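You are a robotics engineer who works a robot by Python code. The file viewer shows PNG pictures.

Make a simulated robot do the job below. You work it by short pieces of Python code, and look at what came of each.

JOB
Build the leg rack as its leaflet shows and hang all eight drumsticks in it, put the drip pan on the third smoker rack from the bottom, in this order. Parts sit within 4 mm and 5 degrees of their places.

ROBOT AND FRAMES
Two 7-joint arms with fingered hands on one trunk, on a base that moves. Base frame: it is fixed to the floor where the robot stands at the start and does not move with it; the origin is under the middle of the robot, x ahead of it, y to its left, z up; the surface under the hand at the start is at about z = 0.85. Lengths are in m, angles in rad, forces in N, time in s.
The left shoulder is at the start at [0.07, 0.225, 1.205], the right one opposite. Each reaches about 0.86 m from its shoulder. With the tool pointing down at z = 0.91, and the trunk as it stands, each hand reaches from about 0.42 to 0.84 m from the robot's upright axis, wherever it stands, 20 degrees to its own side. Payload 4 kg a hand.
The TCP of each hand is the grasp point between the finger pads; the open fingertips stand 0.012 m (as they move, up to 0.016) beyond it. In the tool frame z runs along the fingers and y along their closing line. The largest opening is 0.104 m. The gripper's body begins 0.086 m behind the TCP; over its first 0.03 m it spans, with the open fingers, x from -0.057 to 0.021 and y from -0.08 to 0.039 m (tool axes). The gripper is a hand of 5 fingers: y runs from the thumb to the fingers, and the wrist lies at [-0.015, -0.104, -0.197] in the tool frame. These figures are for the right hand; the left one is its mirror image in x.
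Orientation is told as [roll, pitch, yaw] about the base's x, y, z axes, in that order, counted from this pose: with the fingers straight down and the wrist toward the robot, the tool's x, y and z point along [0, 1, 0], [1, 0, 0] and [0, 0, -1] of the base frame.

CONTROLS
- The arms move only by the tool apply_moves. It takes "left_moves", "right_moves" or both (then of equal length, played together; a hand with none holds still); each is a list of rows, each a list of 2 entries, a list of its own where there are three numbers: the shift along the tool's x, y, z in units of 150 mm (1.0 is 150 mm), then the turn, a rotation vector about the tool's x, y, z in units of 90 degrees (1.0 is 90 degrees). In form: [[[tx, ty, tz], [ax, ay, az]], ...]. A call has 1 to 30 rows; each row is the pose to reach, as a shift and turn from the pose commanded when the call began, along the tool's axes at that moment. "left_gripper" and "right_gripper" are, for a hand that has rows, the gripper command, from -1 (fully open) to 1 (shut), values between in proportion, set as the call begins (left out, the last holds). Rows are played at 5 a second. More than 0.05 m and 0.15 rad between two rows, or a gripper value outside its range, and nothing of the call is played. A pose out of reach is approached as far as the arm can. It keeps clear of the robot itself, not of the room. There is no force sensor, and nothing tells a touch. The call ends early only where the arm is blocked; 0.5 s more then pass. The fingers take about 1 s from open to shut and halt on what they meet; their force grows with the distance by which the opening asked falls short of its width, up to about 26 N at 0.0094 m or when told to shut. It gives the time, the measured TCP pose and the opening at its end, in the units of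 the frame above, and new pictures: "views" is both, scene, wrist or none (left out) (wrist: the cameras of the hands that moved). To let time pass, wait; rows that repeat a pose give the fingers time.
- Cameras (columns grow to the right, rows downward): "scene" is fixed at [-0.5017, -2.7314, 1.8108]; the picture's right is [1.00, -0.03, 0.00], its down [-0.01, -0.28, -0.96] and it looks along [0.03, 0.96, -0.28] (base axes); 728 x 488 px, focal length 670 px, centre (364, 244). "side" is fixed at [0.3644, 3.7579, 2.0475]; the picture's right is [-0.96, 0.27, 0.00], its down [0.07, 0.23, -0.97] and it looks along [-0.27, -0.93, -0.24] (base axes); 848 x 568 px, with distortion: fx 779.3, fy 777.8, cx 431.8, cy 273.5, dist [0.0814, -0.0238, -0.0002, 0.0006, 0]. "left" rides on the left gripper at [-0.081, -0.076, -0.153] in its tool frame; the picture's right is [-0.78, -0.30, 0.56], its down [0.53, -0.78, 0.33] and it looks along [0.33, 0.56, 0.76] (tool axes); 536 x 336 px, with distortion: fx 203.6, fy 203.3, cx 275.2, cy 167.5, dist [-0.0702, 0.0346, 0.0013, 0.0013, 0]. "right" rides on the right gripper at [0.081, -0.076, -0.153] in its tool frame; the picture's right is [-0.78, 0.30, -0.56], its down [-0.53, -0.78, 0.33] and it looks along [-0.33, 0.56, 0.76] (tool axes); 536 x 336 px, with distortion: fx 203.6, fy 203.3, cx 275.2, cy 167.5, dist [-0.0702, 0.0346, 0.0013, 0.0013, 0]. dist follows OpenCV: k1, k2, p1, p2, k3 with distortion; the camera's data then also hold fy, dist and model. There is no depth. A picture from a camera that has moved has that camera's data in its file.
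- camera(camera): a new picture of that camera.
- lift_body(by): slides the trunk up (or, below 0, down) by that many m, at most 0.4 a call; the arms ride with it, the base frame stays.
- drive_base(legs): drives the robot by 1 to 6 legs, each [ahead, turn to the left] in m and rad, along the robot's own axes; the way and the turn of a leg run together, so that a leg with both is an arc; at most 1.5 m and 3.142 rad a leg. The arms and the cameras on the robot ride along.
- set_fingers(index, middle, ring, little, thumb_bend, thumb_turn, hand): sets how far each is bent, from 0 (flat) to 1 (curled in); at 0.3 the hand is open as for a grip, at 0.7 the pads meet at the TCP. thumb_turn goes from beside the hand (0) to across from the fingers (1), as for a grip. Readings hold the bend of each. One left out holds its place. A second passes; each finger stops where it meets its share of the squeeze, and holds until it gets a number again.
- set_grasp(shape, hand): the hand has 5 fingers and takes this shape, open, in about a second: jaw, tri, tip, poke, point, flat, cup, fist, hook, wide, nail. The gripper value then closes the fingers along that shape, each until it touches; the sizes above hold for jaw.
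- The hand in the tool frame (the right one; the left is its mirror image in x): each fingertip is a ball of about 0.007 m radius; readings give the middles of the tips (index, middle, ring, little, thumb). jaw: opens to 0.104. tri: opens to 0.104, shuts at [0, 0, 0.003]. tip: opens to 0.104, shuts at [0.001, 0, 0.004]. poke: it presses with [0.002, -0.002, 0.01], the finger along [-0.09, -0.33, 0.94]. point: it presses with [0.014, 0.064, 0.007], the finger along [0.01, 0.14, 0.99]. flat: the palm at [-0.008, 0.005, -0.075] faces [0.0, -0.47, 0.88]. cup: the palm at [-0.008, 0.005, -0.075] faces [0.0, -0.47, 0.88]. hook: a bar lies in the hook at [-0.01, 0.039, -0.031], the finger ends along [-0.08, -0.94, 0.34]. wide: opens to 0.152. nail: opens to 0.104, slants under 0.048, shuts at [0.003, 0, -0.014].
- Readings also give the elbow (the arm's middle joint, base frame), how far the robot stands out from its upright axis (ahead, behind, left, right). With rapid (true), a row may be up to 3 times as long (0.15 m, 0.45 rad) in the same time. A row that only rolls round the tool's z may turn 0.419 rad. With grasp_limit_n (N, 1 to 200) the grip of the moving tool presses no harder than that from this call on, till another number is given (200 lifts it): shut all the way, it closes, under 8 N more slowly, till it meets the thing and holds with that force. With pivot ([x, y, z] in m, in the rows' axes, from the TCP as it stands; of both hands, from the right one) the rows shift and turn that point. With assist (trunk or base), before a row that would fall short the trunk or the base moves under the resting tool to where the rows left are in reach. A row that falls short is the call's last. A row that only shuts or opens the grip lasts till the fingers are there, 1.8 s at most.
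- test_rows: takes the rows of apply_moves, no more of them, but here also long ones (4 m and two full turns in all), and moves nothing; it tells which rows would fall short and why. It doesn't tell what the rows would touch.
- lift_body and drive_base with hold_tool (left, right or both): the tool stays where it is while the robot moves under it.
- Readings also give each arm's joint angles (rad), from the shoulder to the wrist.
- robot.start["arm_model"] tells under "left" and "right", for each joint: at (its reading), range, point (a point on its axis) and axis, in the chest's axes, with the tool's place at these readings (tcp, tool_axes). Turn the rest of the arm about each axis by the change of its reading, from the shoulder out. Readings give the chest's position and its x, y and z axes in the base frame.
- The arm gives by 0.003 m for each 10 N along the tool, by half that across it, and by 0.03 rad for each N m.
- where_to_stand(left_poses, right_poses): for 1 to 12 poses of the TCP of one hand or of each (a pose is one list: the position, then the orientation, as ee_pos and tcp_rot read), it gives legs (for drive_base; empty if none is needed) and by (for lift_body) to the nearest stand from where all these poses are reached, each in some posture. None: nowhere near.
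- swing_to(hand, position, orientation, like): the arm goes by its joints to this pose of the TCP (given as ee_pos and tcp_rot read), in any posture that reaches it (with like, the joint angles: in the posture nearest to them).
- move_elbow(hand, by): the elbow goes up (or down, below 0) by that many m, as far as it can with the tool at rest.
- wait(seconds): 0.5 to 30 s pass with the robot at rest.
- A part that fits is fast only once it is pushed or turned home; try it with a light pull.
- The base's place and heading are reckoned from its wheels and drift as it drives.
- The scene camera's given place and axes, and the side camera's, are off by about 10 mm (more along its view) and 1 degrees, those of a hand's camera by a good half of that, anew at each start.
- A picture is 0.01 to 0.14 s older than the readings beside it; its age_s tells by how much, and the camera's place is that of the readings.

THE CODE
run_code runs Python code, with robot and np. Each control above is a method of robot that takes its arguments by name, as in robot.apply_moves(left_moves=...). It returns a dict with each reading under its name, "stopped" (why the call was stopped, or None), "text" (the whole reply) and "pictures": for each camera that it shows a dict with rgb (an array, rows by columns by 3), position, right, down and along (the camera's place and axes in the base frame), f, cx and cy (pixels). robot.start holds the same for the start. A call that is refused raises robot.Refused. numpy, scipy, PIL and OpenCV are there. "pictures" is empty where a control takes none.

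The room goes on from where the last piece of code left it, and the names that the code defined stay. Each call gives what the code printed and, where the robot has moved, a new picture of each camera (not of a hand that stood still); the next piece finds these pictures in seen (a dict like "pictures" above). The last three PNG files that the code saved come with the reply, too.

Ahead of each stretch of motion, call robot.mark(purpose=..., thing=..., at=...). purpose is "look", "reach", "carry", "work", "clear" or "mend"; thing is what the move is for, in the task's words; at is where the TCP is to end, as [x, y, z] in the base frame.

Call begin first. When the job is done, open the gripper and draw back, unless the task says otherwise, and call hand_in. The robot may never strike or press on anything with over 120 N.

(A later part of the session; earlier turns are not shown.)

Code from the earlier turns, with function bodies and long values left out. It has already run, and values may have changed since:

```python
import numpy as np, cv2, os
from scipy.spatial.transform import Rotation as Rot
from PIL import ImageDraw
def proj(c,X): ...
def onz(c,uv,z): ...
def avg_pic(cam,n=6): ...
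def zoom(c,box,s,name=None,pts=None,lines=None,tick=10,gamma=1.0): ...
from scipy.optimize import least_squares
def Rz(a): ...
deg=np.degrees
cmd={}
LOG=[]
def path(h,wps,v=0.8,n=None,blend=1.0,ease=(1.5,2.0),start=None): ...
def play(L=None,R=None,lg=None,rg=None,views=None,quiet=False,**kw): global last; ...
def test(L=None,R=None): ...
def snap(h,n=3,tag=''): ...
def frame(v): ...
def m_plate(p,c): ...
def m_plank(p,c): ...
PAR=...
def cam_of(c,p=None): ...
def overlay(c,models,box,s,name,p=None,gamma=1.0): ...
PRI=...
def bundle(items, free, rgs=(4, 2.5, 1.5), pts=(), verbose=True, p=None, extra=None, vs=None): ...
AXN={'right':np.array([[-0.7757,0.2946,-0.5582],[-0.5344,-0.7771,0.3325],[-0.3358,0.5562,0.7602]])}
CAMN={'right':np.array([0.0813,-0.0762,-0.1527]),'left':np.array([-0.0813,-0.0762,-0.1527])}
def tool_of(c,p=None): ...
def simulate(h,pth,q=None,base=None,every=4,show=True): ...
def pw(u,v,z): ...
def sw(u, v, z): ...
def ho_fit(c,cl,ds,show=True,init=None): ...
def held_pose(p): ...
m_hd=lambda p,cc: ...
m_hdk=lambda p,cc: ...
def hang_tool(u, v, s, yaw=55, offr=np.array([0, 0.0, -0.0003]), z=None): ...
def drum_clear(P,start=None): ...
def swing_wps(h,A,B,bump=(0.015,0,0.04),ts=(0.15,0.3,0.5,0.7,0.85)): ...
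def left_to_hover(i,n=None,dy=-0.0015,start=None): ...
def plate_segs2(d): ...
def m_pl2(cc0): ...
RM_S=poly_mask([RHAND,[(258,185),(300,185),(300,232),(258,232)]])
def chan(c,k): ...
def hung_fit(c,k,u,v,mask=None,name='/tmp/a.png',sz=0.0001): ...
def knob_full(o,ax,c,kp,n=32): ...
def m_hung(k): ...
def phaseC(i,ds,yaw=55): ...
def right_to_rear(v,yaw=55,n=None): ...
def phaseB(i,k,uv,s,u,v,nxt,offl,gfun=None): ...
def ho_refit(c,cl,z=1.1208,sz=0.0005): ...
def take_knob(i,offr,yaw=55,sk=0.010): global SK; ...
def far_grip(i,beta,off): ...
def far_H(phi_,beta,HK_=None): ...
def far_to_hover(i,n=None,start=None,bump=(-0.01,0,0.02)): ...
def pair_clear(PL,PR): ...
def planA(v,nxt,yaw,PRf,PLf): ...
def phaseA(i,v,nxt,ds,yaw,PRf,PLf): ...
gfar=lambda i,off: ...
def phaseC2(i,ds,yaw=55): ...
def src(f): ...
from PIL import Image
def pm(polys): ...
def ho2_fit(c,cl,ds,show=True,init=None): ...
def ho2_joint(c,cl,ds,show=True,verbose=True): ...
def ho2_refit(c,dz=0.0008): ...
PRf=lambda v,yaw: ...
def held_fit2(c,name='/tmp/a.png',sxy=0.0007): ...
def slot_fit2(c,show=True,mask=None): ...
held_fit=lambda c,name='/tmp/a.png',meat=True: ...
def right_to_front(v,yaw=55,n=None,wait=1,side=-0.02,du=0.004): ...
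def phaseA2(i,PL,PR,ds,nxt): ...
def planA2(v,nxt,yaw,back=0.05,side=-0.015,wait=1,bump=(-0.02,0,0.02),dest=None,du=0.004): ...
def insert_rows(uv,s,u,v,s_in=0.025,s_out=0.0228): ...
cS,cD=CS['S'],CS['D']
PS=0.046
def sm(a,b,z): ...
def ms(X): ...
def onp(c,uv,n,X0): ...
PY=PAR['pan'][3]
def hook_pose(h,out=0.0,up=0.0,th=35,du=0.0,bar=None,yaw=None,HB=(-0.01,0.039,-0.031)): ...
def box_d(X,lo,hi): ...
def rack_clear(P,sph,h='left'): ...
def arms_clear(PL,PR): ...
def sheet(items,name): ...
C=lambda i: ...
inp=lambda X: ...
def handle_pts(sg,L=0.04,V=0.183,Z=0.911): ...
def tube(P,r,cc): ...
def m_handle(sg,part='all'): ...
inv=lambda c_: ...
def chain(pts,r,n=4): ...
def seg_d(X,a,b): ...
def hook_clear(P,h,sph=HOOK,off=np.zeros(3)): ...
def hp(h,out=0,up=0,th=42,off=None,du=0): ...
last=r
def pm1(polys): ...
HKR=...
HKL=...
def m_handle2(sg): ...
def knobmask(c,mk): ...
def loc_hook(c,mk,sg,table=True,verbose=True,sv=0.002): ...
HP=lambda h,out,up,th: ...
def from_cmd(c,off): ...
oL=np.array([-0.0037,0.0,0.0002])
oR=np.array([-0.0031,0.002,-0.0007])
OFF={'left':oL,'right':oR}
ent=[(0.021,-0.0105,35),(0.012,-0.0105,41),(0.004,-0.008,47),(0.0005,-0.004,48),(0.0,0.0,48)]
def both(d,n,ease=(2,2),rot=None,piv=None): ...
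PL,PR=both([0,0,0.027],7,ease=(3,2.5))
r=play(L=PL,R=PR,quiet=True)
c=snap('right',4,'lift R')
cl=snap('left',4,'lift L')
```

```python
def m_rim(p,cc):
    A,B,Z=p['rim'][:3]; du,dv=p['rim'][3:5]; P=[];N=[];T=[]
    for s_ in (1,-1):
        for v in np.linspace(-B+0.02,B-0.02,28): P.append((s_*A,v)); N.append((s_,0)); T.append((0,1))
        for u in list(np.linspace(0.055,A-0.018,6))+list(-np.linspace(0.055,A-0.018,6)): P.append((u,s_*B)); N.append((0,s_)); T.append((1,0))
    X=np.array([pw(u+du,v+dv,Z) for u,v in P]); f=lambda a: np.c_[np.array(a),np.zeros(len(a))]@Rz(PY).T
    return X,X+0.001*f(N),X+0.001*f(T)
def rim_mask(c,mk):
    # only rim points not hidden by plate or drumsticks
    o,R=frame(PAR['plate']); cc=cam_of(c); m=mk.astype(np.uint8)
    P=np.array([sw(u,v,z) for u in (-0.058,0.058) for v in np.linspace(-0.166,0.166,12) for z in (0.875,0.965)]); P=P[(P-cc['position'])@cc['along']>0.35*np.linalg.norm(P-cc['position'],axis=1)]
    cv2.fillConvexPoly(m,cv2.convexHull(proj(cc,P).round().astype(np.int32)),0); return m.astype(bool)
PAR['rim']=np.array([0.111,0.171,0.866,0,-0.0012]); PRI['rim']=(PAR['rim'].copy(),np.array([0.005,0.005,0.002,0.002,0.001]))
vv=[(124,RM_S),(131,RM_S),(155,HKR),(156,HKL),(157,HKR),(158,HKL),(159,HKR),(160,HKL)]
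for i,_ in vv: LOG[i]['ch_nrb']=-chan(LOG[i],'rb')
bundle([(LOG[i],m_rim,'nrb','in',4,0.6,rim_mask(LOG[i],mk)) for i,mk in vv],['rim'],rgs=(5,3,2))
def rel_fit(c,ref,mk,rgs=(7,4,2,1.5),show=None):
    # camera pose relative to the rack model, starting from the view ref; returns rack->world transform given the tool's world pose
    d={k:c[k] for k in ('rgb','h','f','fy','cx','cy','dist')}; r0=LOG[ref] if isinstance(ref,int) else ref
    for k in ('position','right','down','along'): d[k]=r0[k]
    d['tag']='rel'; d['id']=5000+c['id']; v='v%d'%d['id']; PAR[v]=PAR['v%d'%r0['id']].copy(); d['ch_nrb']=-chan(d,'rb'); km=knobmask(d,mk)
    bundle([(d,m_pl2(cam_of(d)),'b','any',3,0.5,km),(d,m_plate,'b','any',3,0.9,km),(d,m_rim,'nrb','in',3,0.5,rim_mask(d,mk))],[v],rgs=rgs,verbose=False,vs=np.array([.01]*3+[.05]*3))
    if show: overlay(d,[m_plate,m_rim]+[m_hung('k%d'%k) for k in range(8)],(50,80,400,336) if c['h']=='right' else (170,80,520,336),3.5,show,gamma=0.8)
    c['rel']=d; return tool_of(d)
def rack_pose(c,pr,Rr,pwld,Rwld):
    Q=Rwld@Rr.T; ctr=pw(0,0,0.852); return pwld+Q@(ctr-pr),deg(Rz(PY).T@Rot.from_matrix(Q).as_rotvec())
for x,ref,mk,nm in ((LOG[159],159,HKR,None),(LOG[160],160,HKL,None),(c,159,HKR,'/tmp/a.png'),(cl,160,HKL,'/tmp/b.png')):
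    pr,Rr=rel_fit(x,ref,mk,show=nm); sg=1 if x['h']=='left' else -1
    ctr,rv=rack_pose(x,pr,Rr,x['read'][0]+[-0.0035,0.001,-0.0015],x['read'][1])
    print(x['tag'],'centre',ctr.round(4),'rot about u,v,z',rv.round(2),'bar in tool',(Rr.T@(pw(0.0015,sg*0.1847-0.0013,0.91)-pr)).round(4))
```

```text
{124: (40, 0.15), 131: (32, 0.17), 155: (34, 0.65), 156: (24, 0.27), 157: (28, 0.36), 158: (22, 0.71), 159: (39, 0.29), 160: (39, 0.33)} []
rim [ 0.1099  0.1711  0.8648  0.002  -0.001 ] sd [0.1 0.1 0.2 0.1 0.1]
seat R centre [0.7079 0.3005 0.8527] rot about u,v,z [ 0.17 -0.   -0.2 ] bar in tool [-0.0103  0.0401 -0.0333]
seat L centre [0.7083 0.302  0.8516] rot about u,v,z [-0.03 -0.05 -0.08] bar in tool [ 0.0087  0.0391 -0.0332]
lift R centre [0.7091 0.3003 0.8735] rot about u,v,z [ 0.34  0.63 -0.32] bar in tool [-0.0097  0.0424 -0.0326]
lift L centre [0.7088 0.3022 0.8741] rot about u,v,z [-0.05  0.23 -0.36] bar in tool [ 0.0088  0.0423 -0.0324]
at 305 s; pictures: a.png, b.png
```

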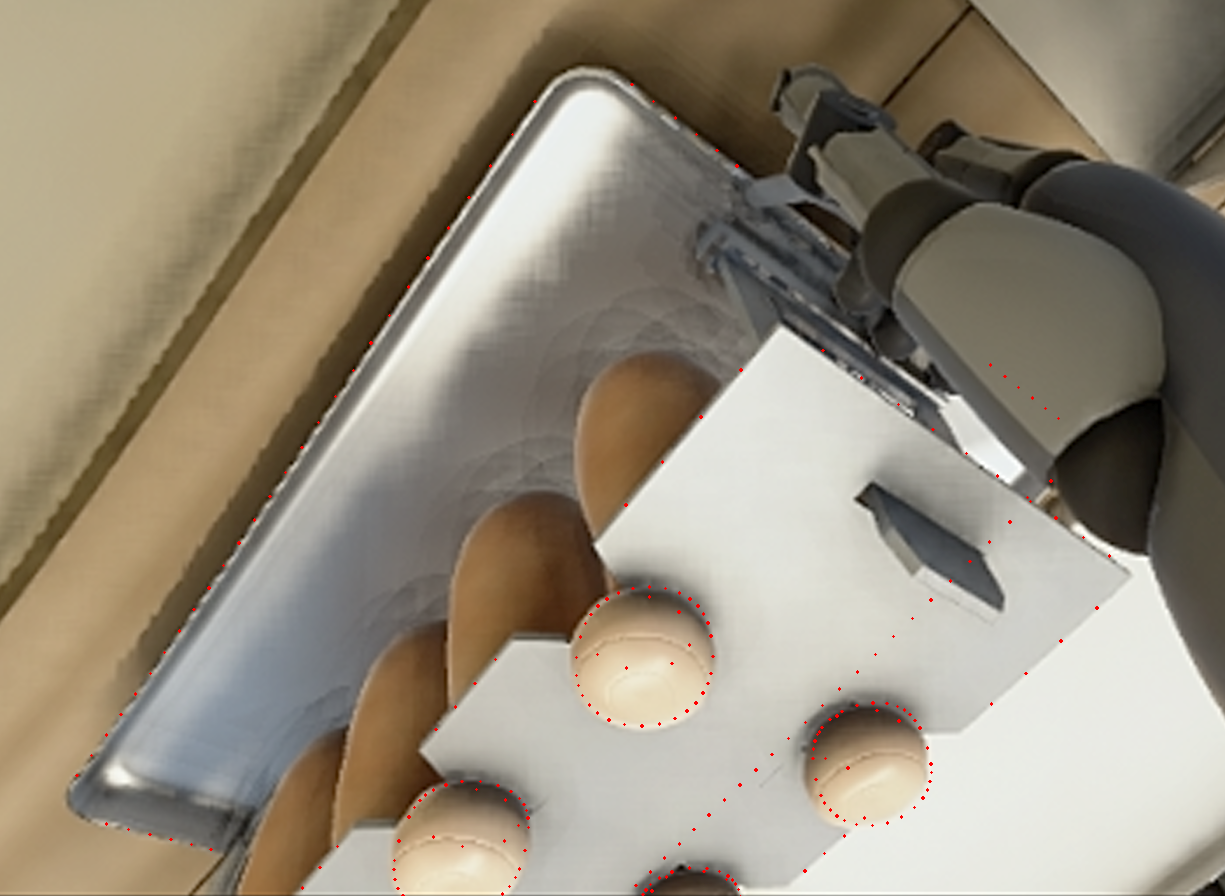

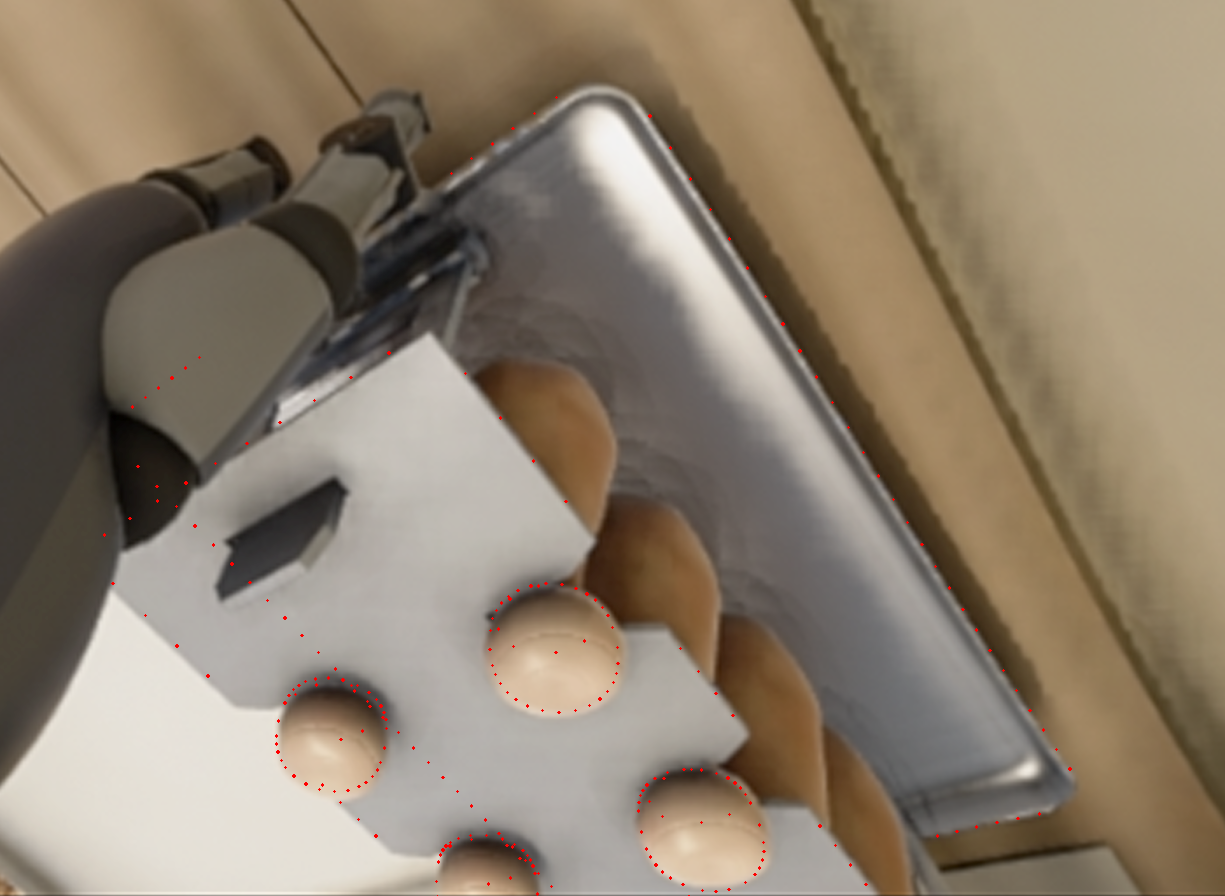

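```python
print('red top',[onz(cD,uv,0.74).round(2) for uv in ((807,478),(848,467))],[onz(cD,uv,0.9).round(2) for uv in ((807,478),(848,467))])
print('chicken',[ms(onz(cD,uv,1.245)).round(3) for uv in ((655.5,238),(664,237.5),(691,239.5))],ms(onz(cD,(663,244),1.225)).round(3))
def integrate(x,legs):
    x=np.array(x,float); out=[x.copy()]
    for d,a in legs:
        for k in range(30):
            h=x[2]+a/60; x+=[d/30*np.cos(h),d/30*np.sin(h),a/30]; out.append(x.copy())
    return np.array(out)
x0=np.array(last['robot x, y, heading']); print(x0)
goal=np.r_[sm(0.47,1.05,0)[:2],-np.pi/2+PS+2*np.pi]; print(goal)
def res(z):
    legs=[(-0.42,1.15),(z[0],z[1]),(z[2],z[3]),(z[4],z[5])]; T=integrate(x0,legs)
    k=np.argmin(np.abs(T[:,0]+1.25)); return np.r_[(T[-1]-goal)*20,(T[k,1]-1.42)*5,(z[0]-0.7)*0.3,(z[4]-0.6)*0.3,(T[:,1].max()-1.47)*3]
z=least_squares(res,[0.7,1.2,1.4,0.5,0.7,1.8],bounds=([0,0,0,-1,0,0],[1.5,3,1.5,2,1.5,3.1])).x
legs=[(-0.42,1.15),(z[0],z[1]),(z[2],z[3]),(z[4],z[5])]; print(np.round(legs,3)); T=integrate(x0,legs)
def plot_route(T,name):
    I=Image.new('RGB',(1000,800),'white'); Dr=ImageDraw.Draw(I); f=lambda p:(720+p[0]*220,560-p[1]*220)
    Dr.polygon([f(sm(a,b,0)) for a,b in ((0,0),(1.25,0),(1.25,-0.68),(0,-0.68))],outline='black'); Dr.polygon([f(sm(a,b,0)) for a,b in ((0.02,0),(0.69,0),(0.69,0.31),(0.02,0.31))],outline='brown')
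    Dr.polygon([f(sm(a,b,0)) for a,b in ((0.02,0),(1.16,0),(1.16,0.23),(0.02,0.23))],outline='gray'); Dr.line([f((-1.70,0.295)),f((-1.213,0.836))],fill='black',width=6)
    Dr.polygon([f(p) for p in ((-1.53,1.83),(-3.2,1.75),(-3.2,2.5),(-1.58,2.5))],outline='red'); Dr.polygon([f(p) for p in ((0.27,-0.45),(0.93,-0.42),(0.82,2.2),(0.15,2.2))],outline='orange')
    for x in T[::8]:
        Q=Rz(x[2])[:2,:2]; c0=f(x); Dr.ellipse([c0[0]-60,c0[1]-60,c0[0]+60,c0[1]+60],outline='blue')
        Dr.polygon([f(x[:2]+Q@np.array(p)) for p in ((0.64,0.24),(0.64,-0.24),(0.3,-0.45),(0.05,-0.3),(0.05,0.3),(0.3,0.45))],outline='green')
    Dr.line([f(x) for x in T],fill='blue',width=3); I.save(name)
plot_route(T,'/tmp/a.png')
B2=(last['chest position'][0],last['chest position'][1],0.051,last['chest position'][2]+0.10)
ctr=pw(0,0,0.874); hd=np.array([np.cos(0.051),np.sin(0.051),0]); tgt=np.array([B2[0],B2[1],1.285-0.10])+0.52*hd; print(ctr,tgt)
PL,PR=both(tgt-ctr,16,ease=(4,4),rot=(0,0,0.051-PY+0.005),piv=ctr)
print(test(L=PL,R=PR)[:300])
for h,P in (('left',PL),('right',PR)): q=simulate(h,[(p+[0,0,0.1],R) for p,R in P],base=B2,every=5)
```

```text
red top [array([-1.49,  1.8 ,  0.74]), array([-1.68,  1.77,  0.74])] [array([-1.26,  2.04,  0.9 ]), array([-1.43,  2.01,  0.9 ])]
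chicken [array([0.095, 0.032, 1.245]), array([0.143, 0.036, 1.245]), array([0.238, 0.125, 1.245])] [0.101 0.091 1.225]
[0.1272 0.2723 0.049 ]
[-2.2298  1.2993  4.7584]
[[-0.42   1.15 ]
 [ 1.337  1.458]
 [ 1.5    0.571]
 [ 0.263  1.531]]
[0.7085 0.3015 0.874 ] [0.6533 0.2964 1.185 ]
every row is in reach
left fingertips at the last pose, as now bent (base frame): [[0.666, 0.464, 1.243], [0.648, 0.459, 1.239], [0.629, 0.46, 1.244], [0.607, 0.487, 1.228], [0.706, 0.493, 1.251]]
right fingertips at the last pose, as now bent (base frame): [[0.684, 0.126, 1.242], [0.665, 0.129, 1.2
0 [ 0.63  0.23 -0.38  1.32  0.6  -1.77  1.96] dq 0.02 e 0.0 elb [0.39 0.58 1.19]
5 [ 0.74  0.33 -0.43  1.54  0.79 -1.98  2.14] dq 0.14 e 0.0 elb [0.41 0.61 1.22]
10 [ 1.11  0.56 -0.74  1.65  1.31 -1.99  2.46] dq 0.09 e 0.0 elb [0.45 0.68 1.33]
15 [ 1.37  0.62 -0.88  1.64  1.55 -1.99  2.56] dq 0.01 e 0.0 elb [0.46 0.69 1.4 ]
0 [ 1.07  0.55 -1.28  1.24  1.33 -1.33  2.16] dq 0.02 e 0.0 elb [ 0.48 -0.1   1.31]
5 [ 1.18  0.66 -1.23  1.49  1.4  -1.51  2.31] dq 0.05 e 0.0 elb [ 0.48 -0.12  1.35]
10 [ 1.37  0.71 -1.13  1.63  1.55 -1.73  2.46] dq 0.05 e 0.0 elb [ 0.48 -0.14  1.4 ]
15 [ 1.5   0.7  -1.07  1.64  1.66 -1.87  2.53] dq 0.01 e 0.0 elb [ 0.49 -0.14  1.43]
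at 305 s; pictures: scene, side, a.png
```

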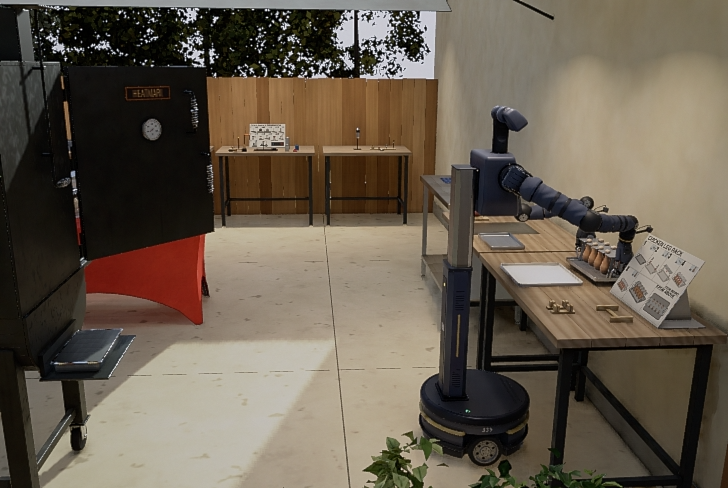

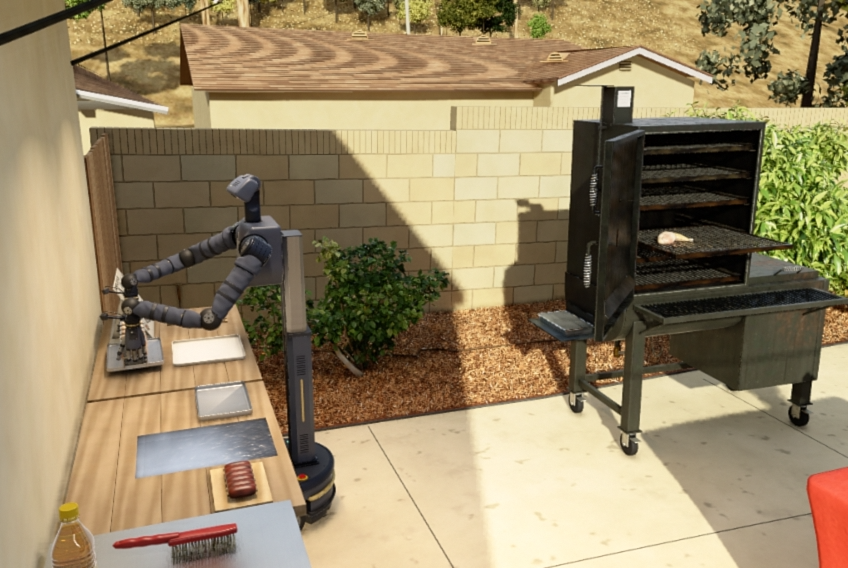

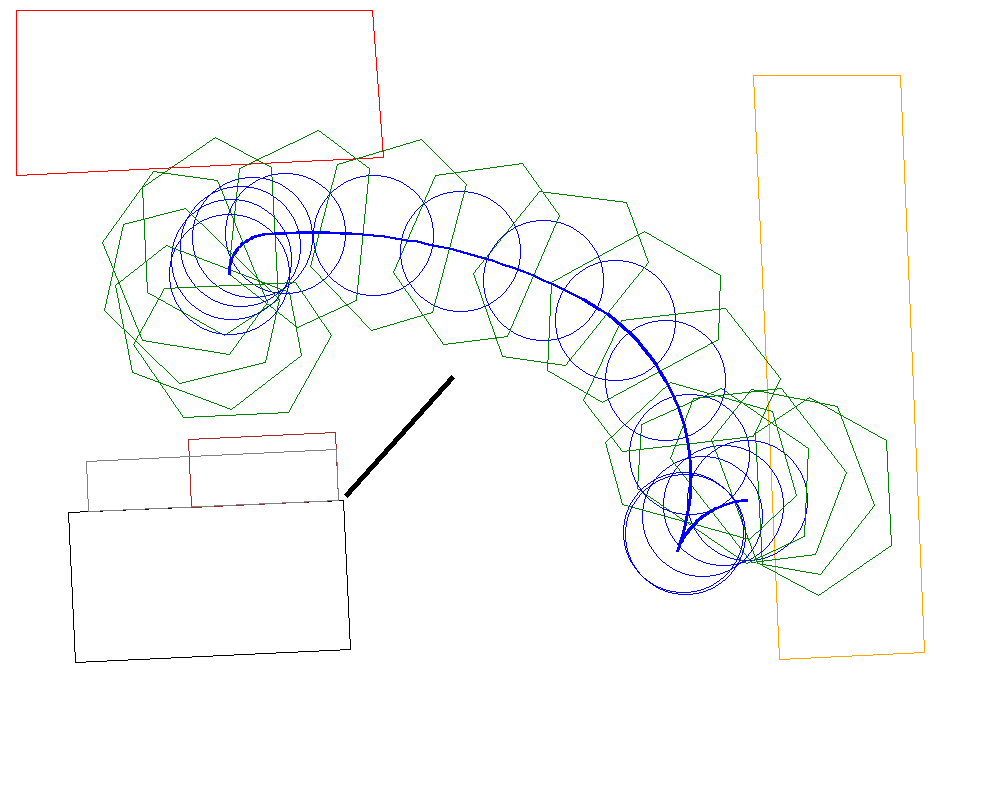

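```python
robot.mark(purpose='carry',thing='drip pan',at=list(map(float,PR[-1][0]+[0,0,0.10])))
z0=last['chest position'][2]; e0={h:np.array(last[h+'_ee_pos']) for h in cmd}
r=robot.lift_body(by=0.10); last=r; print(r['time_s'],r['stopped'],r['chest position'],r['trunk travel left (down, up)'],[np.round(np.array(r[h+'_ee_pos'])-e0[h],4) for h in cmd])
assert not r['stopped']
for h in cmd: cmd[h]=(cmd[h][0]+[0,0,0.10],cmd[h][1])
PL,PR=both(tgt-ctr,17,ease=(4,4),rot=(0,0,0.051-PY+0.005),piv=ctr+[0,0,0.1])
t=test(L=PL,R=PR); assert 'every row' in t, t
r=play(L=PL,R=PR,quiet=True)
print({k:r[k] for k in r if k not in('pictures','text')})
c=snap('right',4,'high R'); c['id']=len(LOG)-1
cl=snap('left',4,'high L'); cl['id']=len(LOG)-1
def check(c,cl,show=True):
    for x,ref,mk,nm in ((c,159,HKR,'/tmp/a.png'),(cl,160,HKL,'/tmp/b.png')):
        pr,Rr=rel_fit(x,ref,mk,show=nm if show else None); sg=1 if x['h']=='left' else -1
        Q=x['read'][1]@Rr.T; ctr_=x['read'][0]+[0,0,-0.0015]+Q@(pw(0,0,0.852)-pr); A=Q@Rz(PY)
        print(x['tag'],'centre',ctr_.round(4),'far side up',round(float(deg(A[2,0])),2),'left side up',round(float(deg(A[2,1])),2),'yaw',round(float(np.arctan2(A[1,0],A[0,0])),4),'bar in tool',(Rr.T@(pw(0.0015,sg*0.1847-0.0013,0.91)-pr)).round(4),'read-cmd',((x['read'][0]-x['cmd'][0])*1000).round(1))
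check(c,cl)
```

```text
307.0 None [0.135, 0.2693, 1.4396] [-0.937, 0.003] [array([ 0.0013, -0.0004,  0.0993]), array([0.0008, 0.001 , 0.1   ])]
{'stopped': None, 'time_s': 311.0, 'left_ee_pos': [0.6622, 0.4277, 1.3552], 'left_tcp_rot': [-0.002, 0.853, 1.62], 'left_gripper_width': 0.0353, 'left_shape': 'fingers', 'left_bend': [0.55, 0.53, 0.54, 0.18, 0.76, 0.14], 'left_fingertips': [[-0.0082, 0.0365, -0.0161], [0.0098, 0.0367, -0.0098], [0.0288, 0.0351, -0.0148], [0.0491, 0.0653, -0.025], [-0.0496, 0.048, -0.0411]], 'left_joint angles': [1.356, 0.618, -0.866, 1.637, 1.541, -1.981, 2.541], 'left_elbow': [0.455, 0.6889, 1.3979], 'right_ee_pos': [0.6741, 0.1616, 1.353], 'right_tcp_rot': [-0.001, 0.855, -1.512], 'right_gripper_width': 0.0348, 'right_shape': 'fingers', 'right_bend': [0.55, 0.53, 0.55, 0.18, 0.76, 0.13], 'right_fingertips': [[0.0074, 0.0369, -0.0158], [-0.0116, 0.0369, -0.0102], [-0.0297, 0.0338, -0.0142], [-0.0501, 0.0651, -0.0241], [0.0491, 0.0495, -0.0414]], 'right_joint angles': [1.587, 0.742, -1.223, 1.646, 1.74, -1.758, 2.512], 'right_elbow': [0.478, -0.1474, 1.4558], "left joints allow a turn about the tool's z of": [5.061, -0.698], "right joints allow a turn about the tool's z of": [1.222, -5.061], 'trunk travel left (down, up)': [-0.937, 0.003], 'robot x, y, heading': [0.1272, 0.2723, 0.049], 'stands out': [0.601, 0.27, 0.485, 0.511], 'chest position': [0.1346, 0.2691, 1.4436], 'chest axes': [[0.9986, 0.0522, -0.0024], [-0.0522, 0.9986, 0.0001], [0.0024, 0.0001, 1.0]]}
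high R centre [0.6558 0.295  1.2836] far side up -0.85 left side up 0.47 yaw 0.0502 bar in tool [-0.0097  0.0429 -0.0319] read-cmd [-0.4  0.6 -5.2]
high L centre [0.6577 0.2937 1.2865] far side up -0.79 left side up -0.15 yaw 0.0558 bar in tool [ 0.0099  0.0401 -0.0312] read-cmd [ 1.9 -0.5 -2.1]
at 311 s; pictures: scene, right, left, side, a.png, b.png
```

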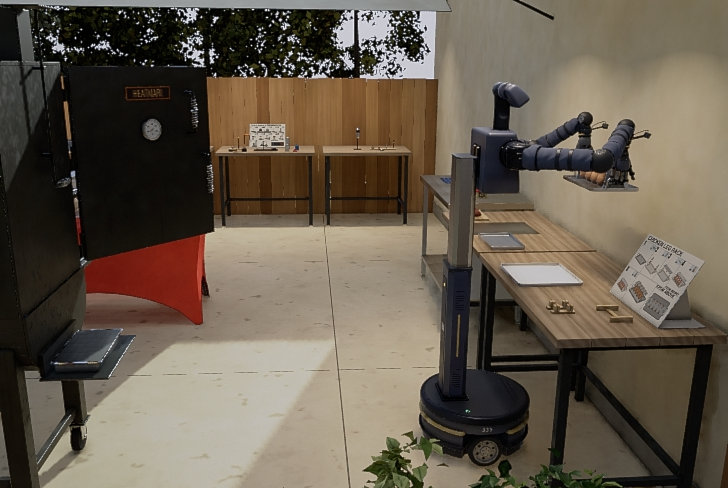

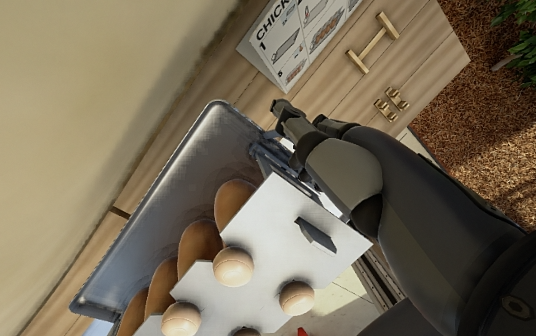

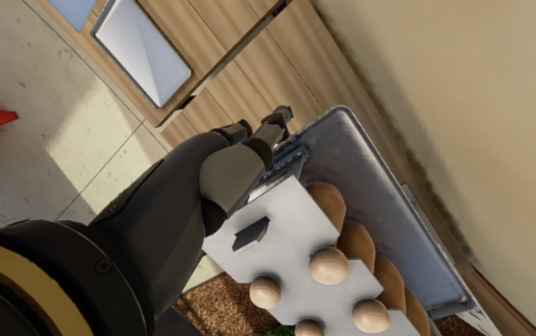

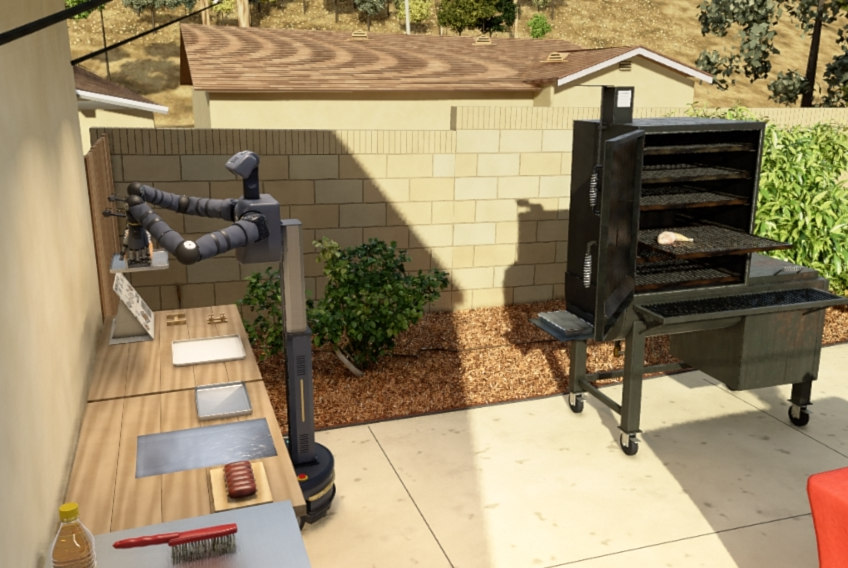

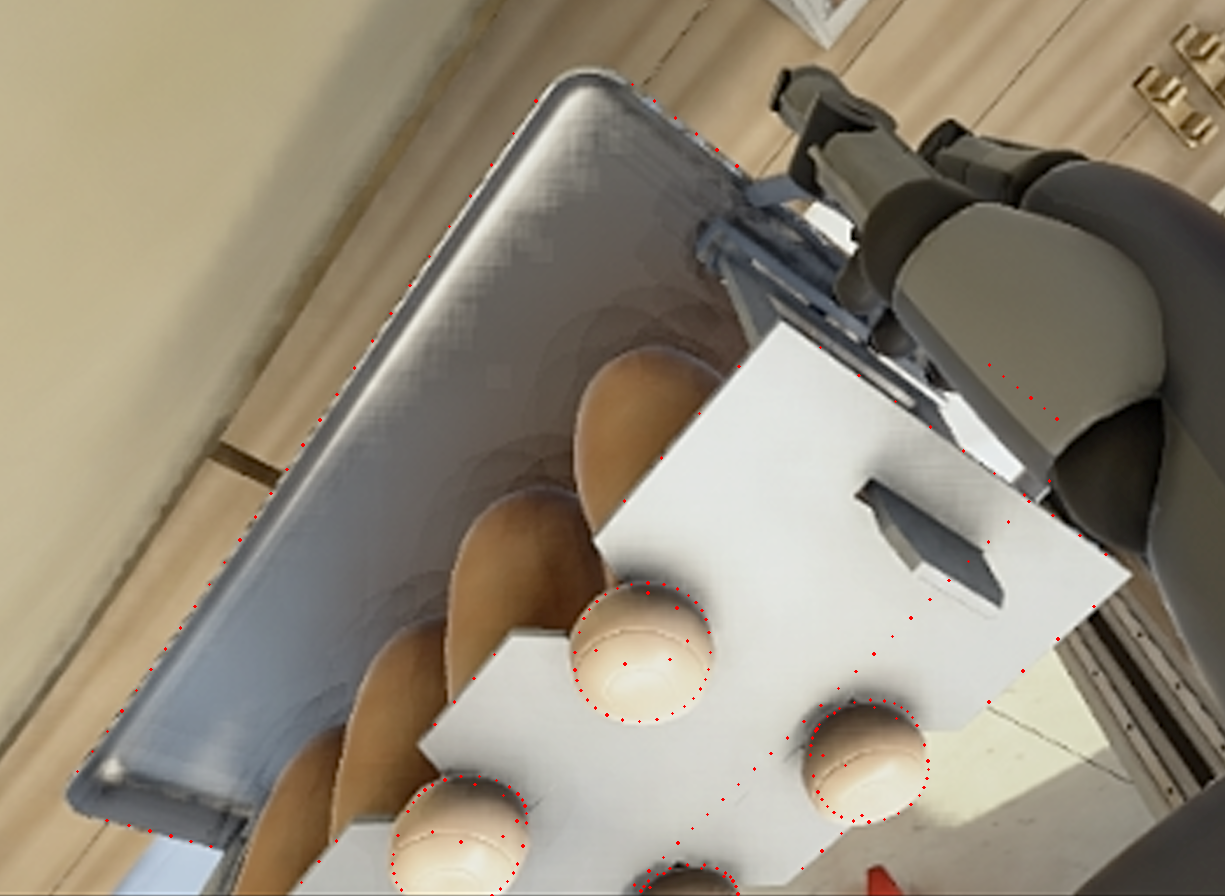

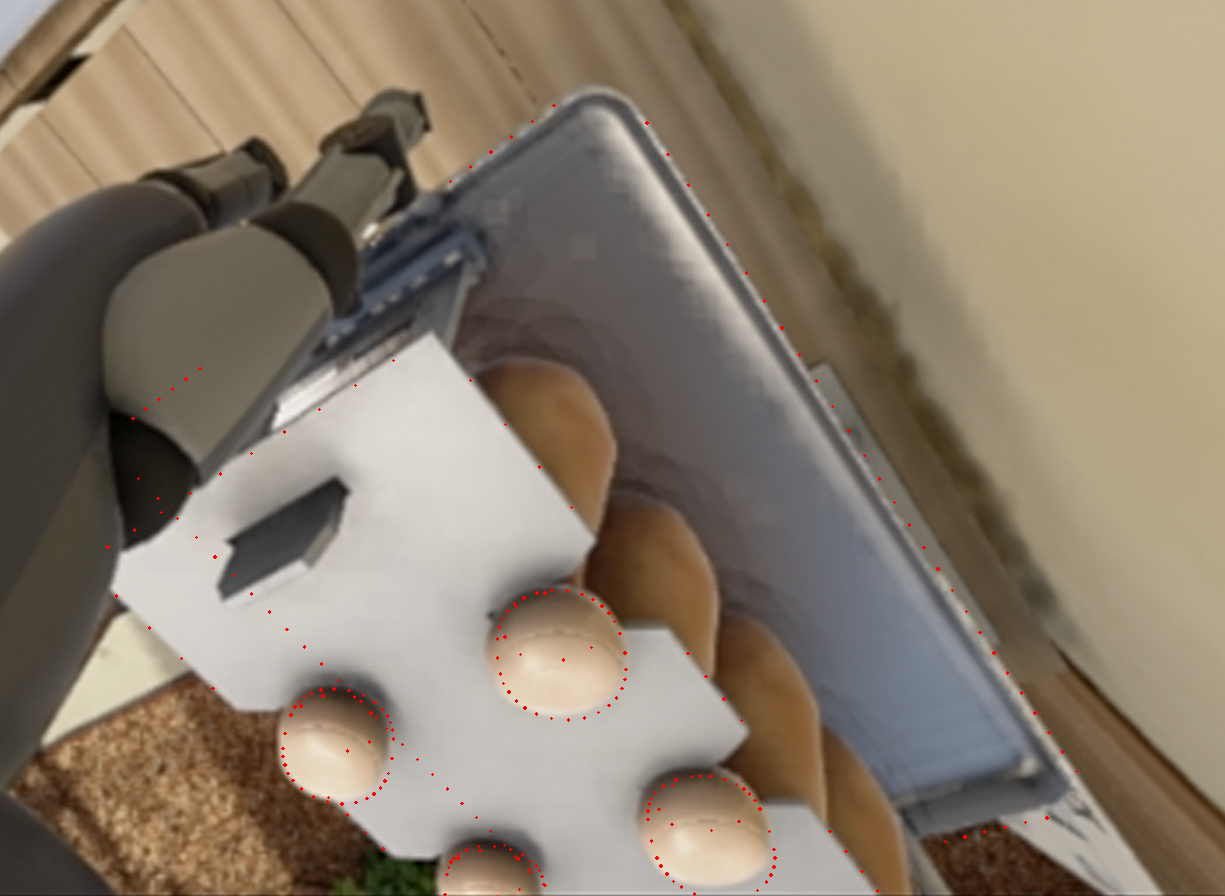

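```python
FP=[((0.348,0.40),0.085),((0.33,-0.437),0.08),((0.07,0.27),0.08),((0.07,-0.27),0.08),((0.2,0.35),0.075),((0.2,-0.37),0.075),((0.45,0.3),0.06),((0.45,-0.32),0.06),((0.62,0.19),0.04),((0.62,-0.19),0.04),((0.6,0),0.04),((0,0),0.27)]
def sd2(X,a,b):
    a=np.array(a[:2]); d=np.array(b[:2])-a; t=np.clip((X-a)@d/(d@d),0,1); return np.linalg.norm(X-a-t[:,None]*d,axis=1)
def clear2(T):
    cs,sn=np.cos(T[:,2]),np.sin(T[:,2]); door=[];smk=[]
    for (x,y),r in FP:
        X=T[:,:2]+np.c_[cs*x-sn*y,sn*x+cs*y]
        door.append(sd2(X,(-1.70,0.295),(-1.213,0.836))-0.04-r); smk.append(np.minimum(sd2(X,sm(0,0.31,0),sm(0.7,0.31,0)),sd2(X,sm(0,0.23,0),sm(1.17,0.23,0)))-r)
    red=np.minimum(sd2(T[:,:2],(-1.5,1.79),(-3.2,1.71)),sd2(T[:,:2],(-1.5,1.79),(-1.55,2.5)))-0.27
    tab=sd2(T[35:,:2],(0.27,-0.45),(0.15,2.2))-0.27
    return np.min(door,0),red,np.min(smk,0),tab
goal=np.r_[sm(0.475,1.02,0)[:2],-np.pi/2+PS+2*np.pi]
def mk_legs(z): return [(z[0],z[1]),(z[2],z[3]),(z[4],z[5]),(z[6],z[7])]
def res(z):
    T=integrate(x0,mk_legs(z)); d,rd,s_,tb=clear2(T)
    return np.r_[(T[-1]-goal)*20,np.maximum(0,0.17-d.min())*20,np.maximum(0,0.15-rd.min())*20,np.maximum(0,0.06-s_.min())*20,np.maximum(0,0.13-tb.min())*20,(z[0]+0.42)*0.5,(z[1]-1.15)*0.3,(z[6]-0.3)*0.3]
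z=least_squares(res,[-0.42,1.15,1.4,1.5,1.4,0.7,0.3,1.4],bounds=([-1,0,0,0,0,-1,0,0],[0,2,1.5,3,1.5,2,1.5,3.1])).x
legs=mk_legs(z); T=integrate(x0,legs); print(np.round(legs,3),T[-1],[round(float(a.min()),3) for a in clear2(T)],T[::30].round(2)); plot_route(T,'/tmp/a.png')
```

```text
[[-0.446  1.251]
 [ 1.498  1.388]
 [ 1.498  0.894]
 [ 0.002  1.175]] [-2.2164  1.2779  4.7577] [0.102, 0.078, 0.03, 0.124] [[ 0.13  0.27  0.05]
 [-0.2   0.01  1.3 ]
 [-0.77  1.27  2.69]
 [-2.22  1.28  3.58]
 [-2.22  1.28  4.76]]
at 311 s; pictures: a.png
```

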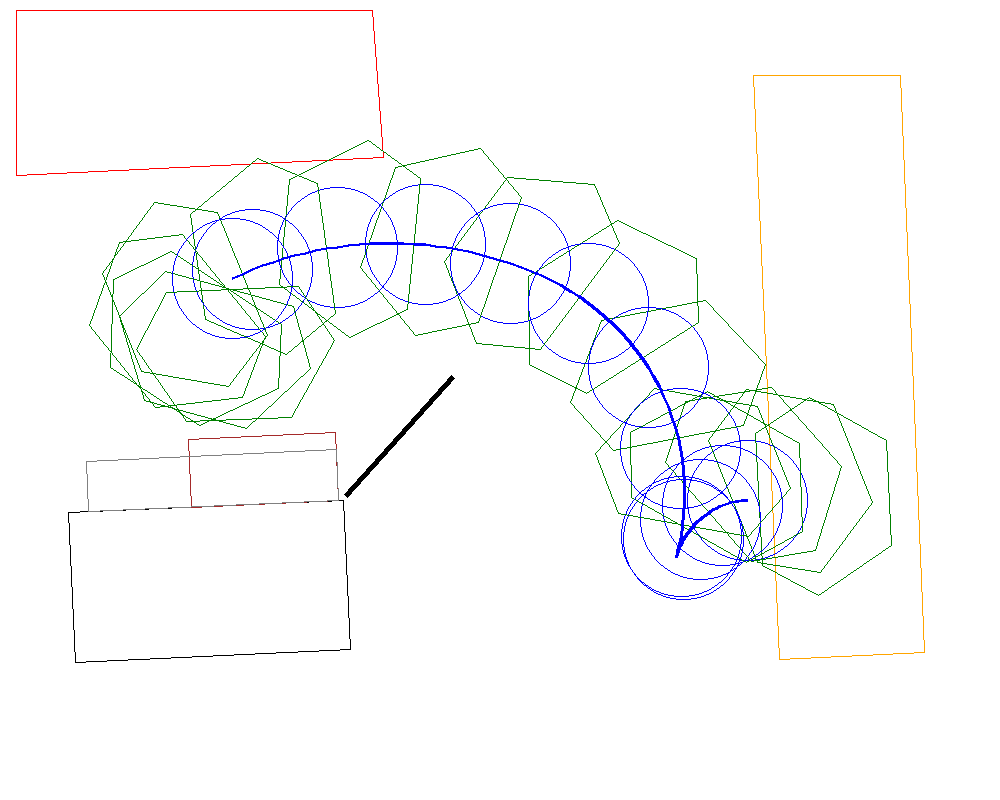

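```python
def mk_legs(z): return [(z[2*k],z[2*k+1]) for k in range(len(z)//2)]
def res(z):
    T=integrate(x0,mk_legs(z)); d,rd,s_,tb=clear2(T)
    return np.r_[(T[-1]-goal)*20,np.maximum(0,0.17-d)*4,np.maximum(0,0.14-rd)*4,np.maximum(0,0.05-s_)*4,np.maximum(0,0.13-tb)*4,(z[0]+0.42)*0.5,(z[1]-1.1)*0.3,(z[8]-0.25)*0.3,z[2:8:2]*0.1,z[3:9:2]*0.05]
z=least_squares(res,[-0.42,1.1,1.2,1.1,1.1,1.0,0.8,0.2,0.25,1.3],bounds=([-1,0,0,0,0,-1,0,-1,0,0],[0,2,1.5,3,1.5,2,1.5,2,1.5,3.1])).x
legs=mk_legs(z); T=integrate(x0,legs); print(np.round(legs,3),T[-1],[round(float(a.min()),3) for a in clear2(T)],T[::30].round(2)); plot_route(T,'/tmp/c.png')
REL={h:(Rz(-x0[2])@(cmd[h][0]-[x0[0],x0[1],0]),Rz(-x0[2])@cmd[h][1]) for h in cmd}
def drive(lg):
    global last
    r=robot.drive_base(legs=[[float(a),float(b)] for a,b in lg]); t0=last['time_s']; last=r; x=np.array(r['robot x, y, heading'])
    for h in cmd: cmd[h]=(Rz(x[2])@REL[h][0]+[x[0],x[1],0],Rz(x[2])@REL[h][1])
    print('t',r['time_s'],'took',round(r['time_s']-t0,1),r['stopped'],x,r['left_bend'],r['right_bend']); return x
def look(tag,show=True):
    c=snap('right',3,tag+' R'); c['id']=len(LOG)-1
    cl=snap('left',3,tag+' L'); cl['id']=len(LOG)-1
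    check(c,cl,show); return c,cl
assert min(a.min() for a in clear2(T)[:2])>0.11 and clear2(T)[3].min()>0.1
robot.mark(purpose='carry',thing='drip pan',at=list(map(float,sm(0.475+0.135,0.17,1.30))))
x=drive(legs[:1]); c,cl=look('leg1')
```

```text
[[-0.481  1.251]
 [ 1.337  1.086]
 [ 0.887  1.074]
 [ 0.762 -0.501]
 [ 0.138  1.8  ]] [-2.2334  1.2701  4.7585] [0.167, 0.135, 0.041, 0.143] [[ 0.13  0.27  0.05]
 [-0.22 -0.01  1.3 ]
 [-0.57  1.22  2.39]
 [-1.39  1.4   3.46]
 [-2.14  1.35  2.96]
 [-2.23  1.27  4.76]]
t 327.6 took 16.6 None [-0.2139 -0.0076  1.307 ] [0.55, 0.53, 0.55, 0.18, 0.76, 0.14] [0.55, 0.53, 0.55, 0.18, 0.76, 0.13]
leg1 R centre [-0.0778  0.4999  1.2837] far side up -1.36 left side up 0.04 yaw 1.3011 bar in tool [-0.0095  0.0427 -0.0315] read-cmd [-5.8 -3.4 -3.7]
leg1 L centre [-0.0788  0.5026  1.2835] far side up -0.48 left side up 0.98 yaw 1.2995 bar in tool [ 0.0083  0.0412 -0.0323] read-cmd [-4.   0.3 -1.2]
at 328 s; pictures: scene, right, left, side, c.png, a.png, b.png
```

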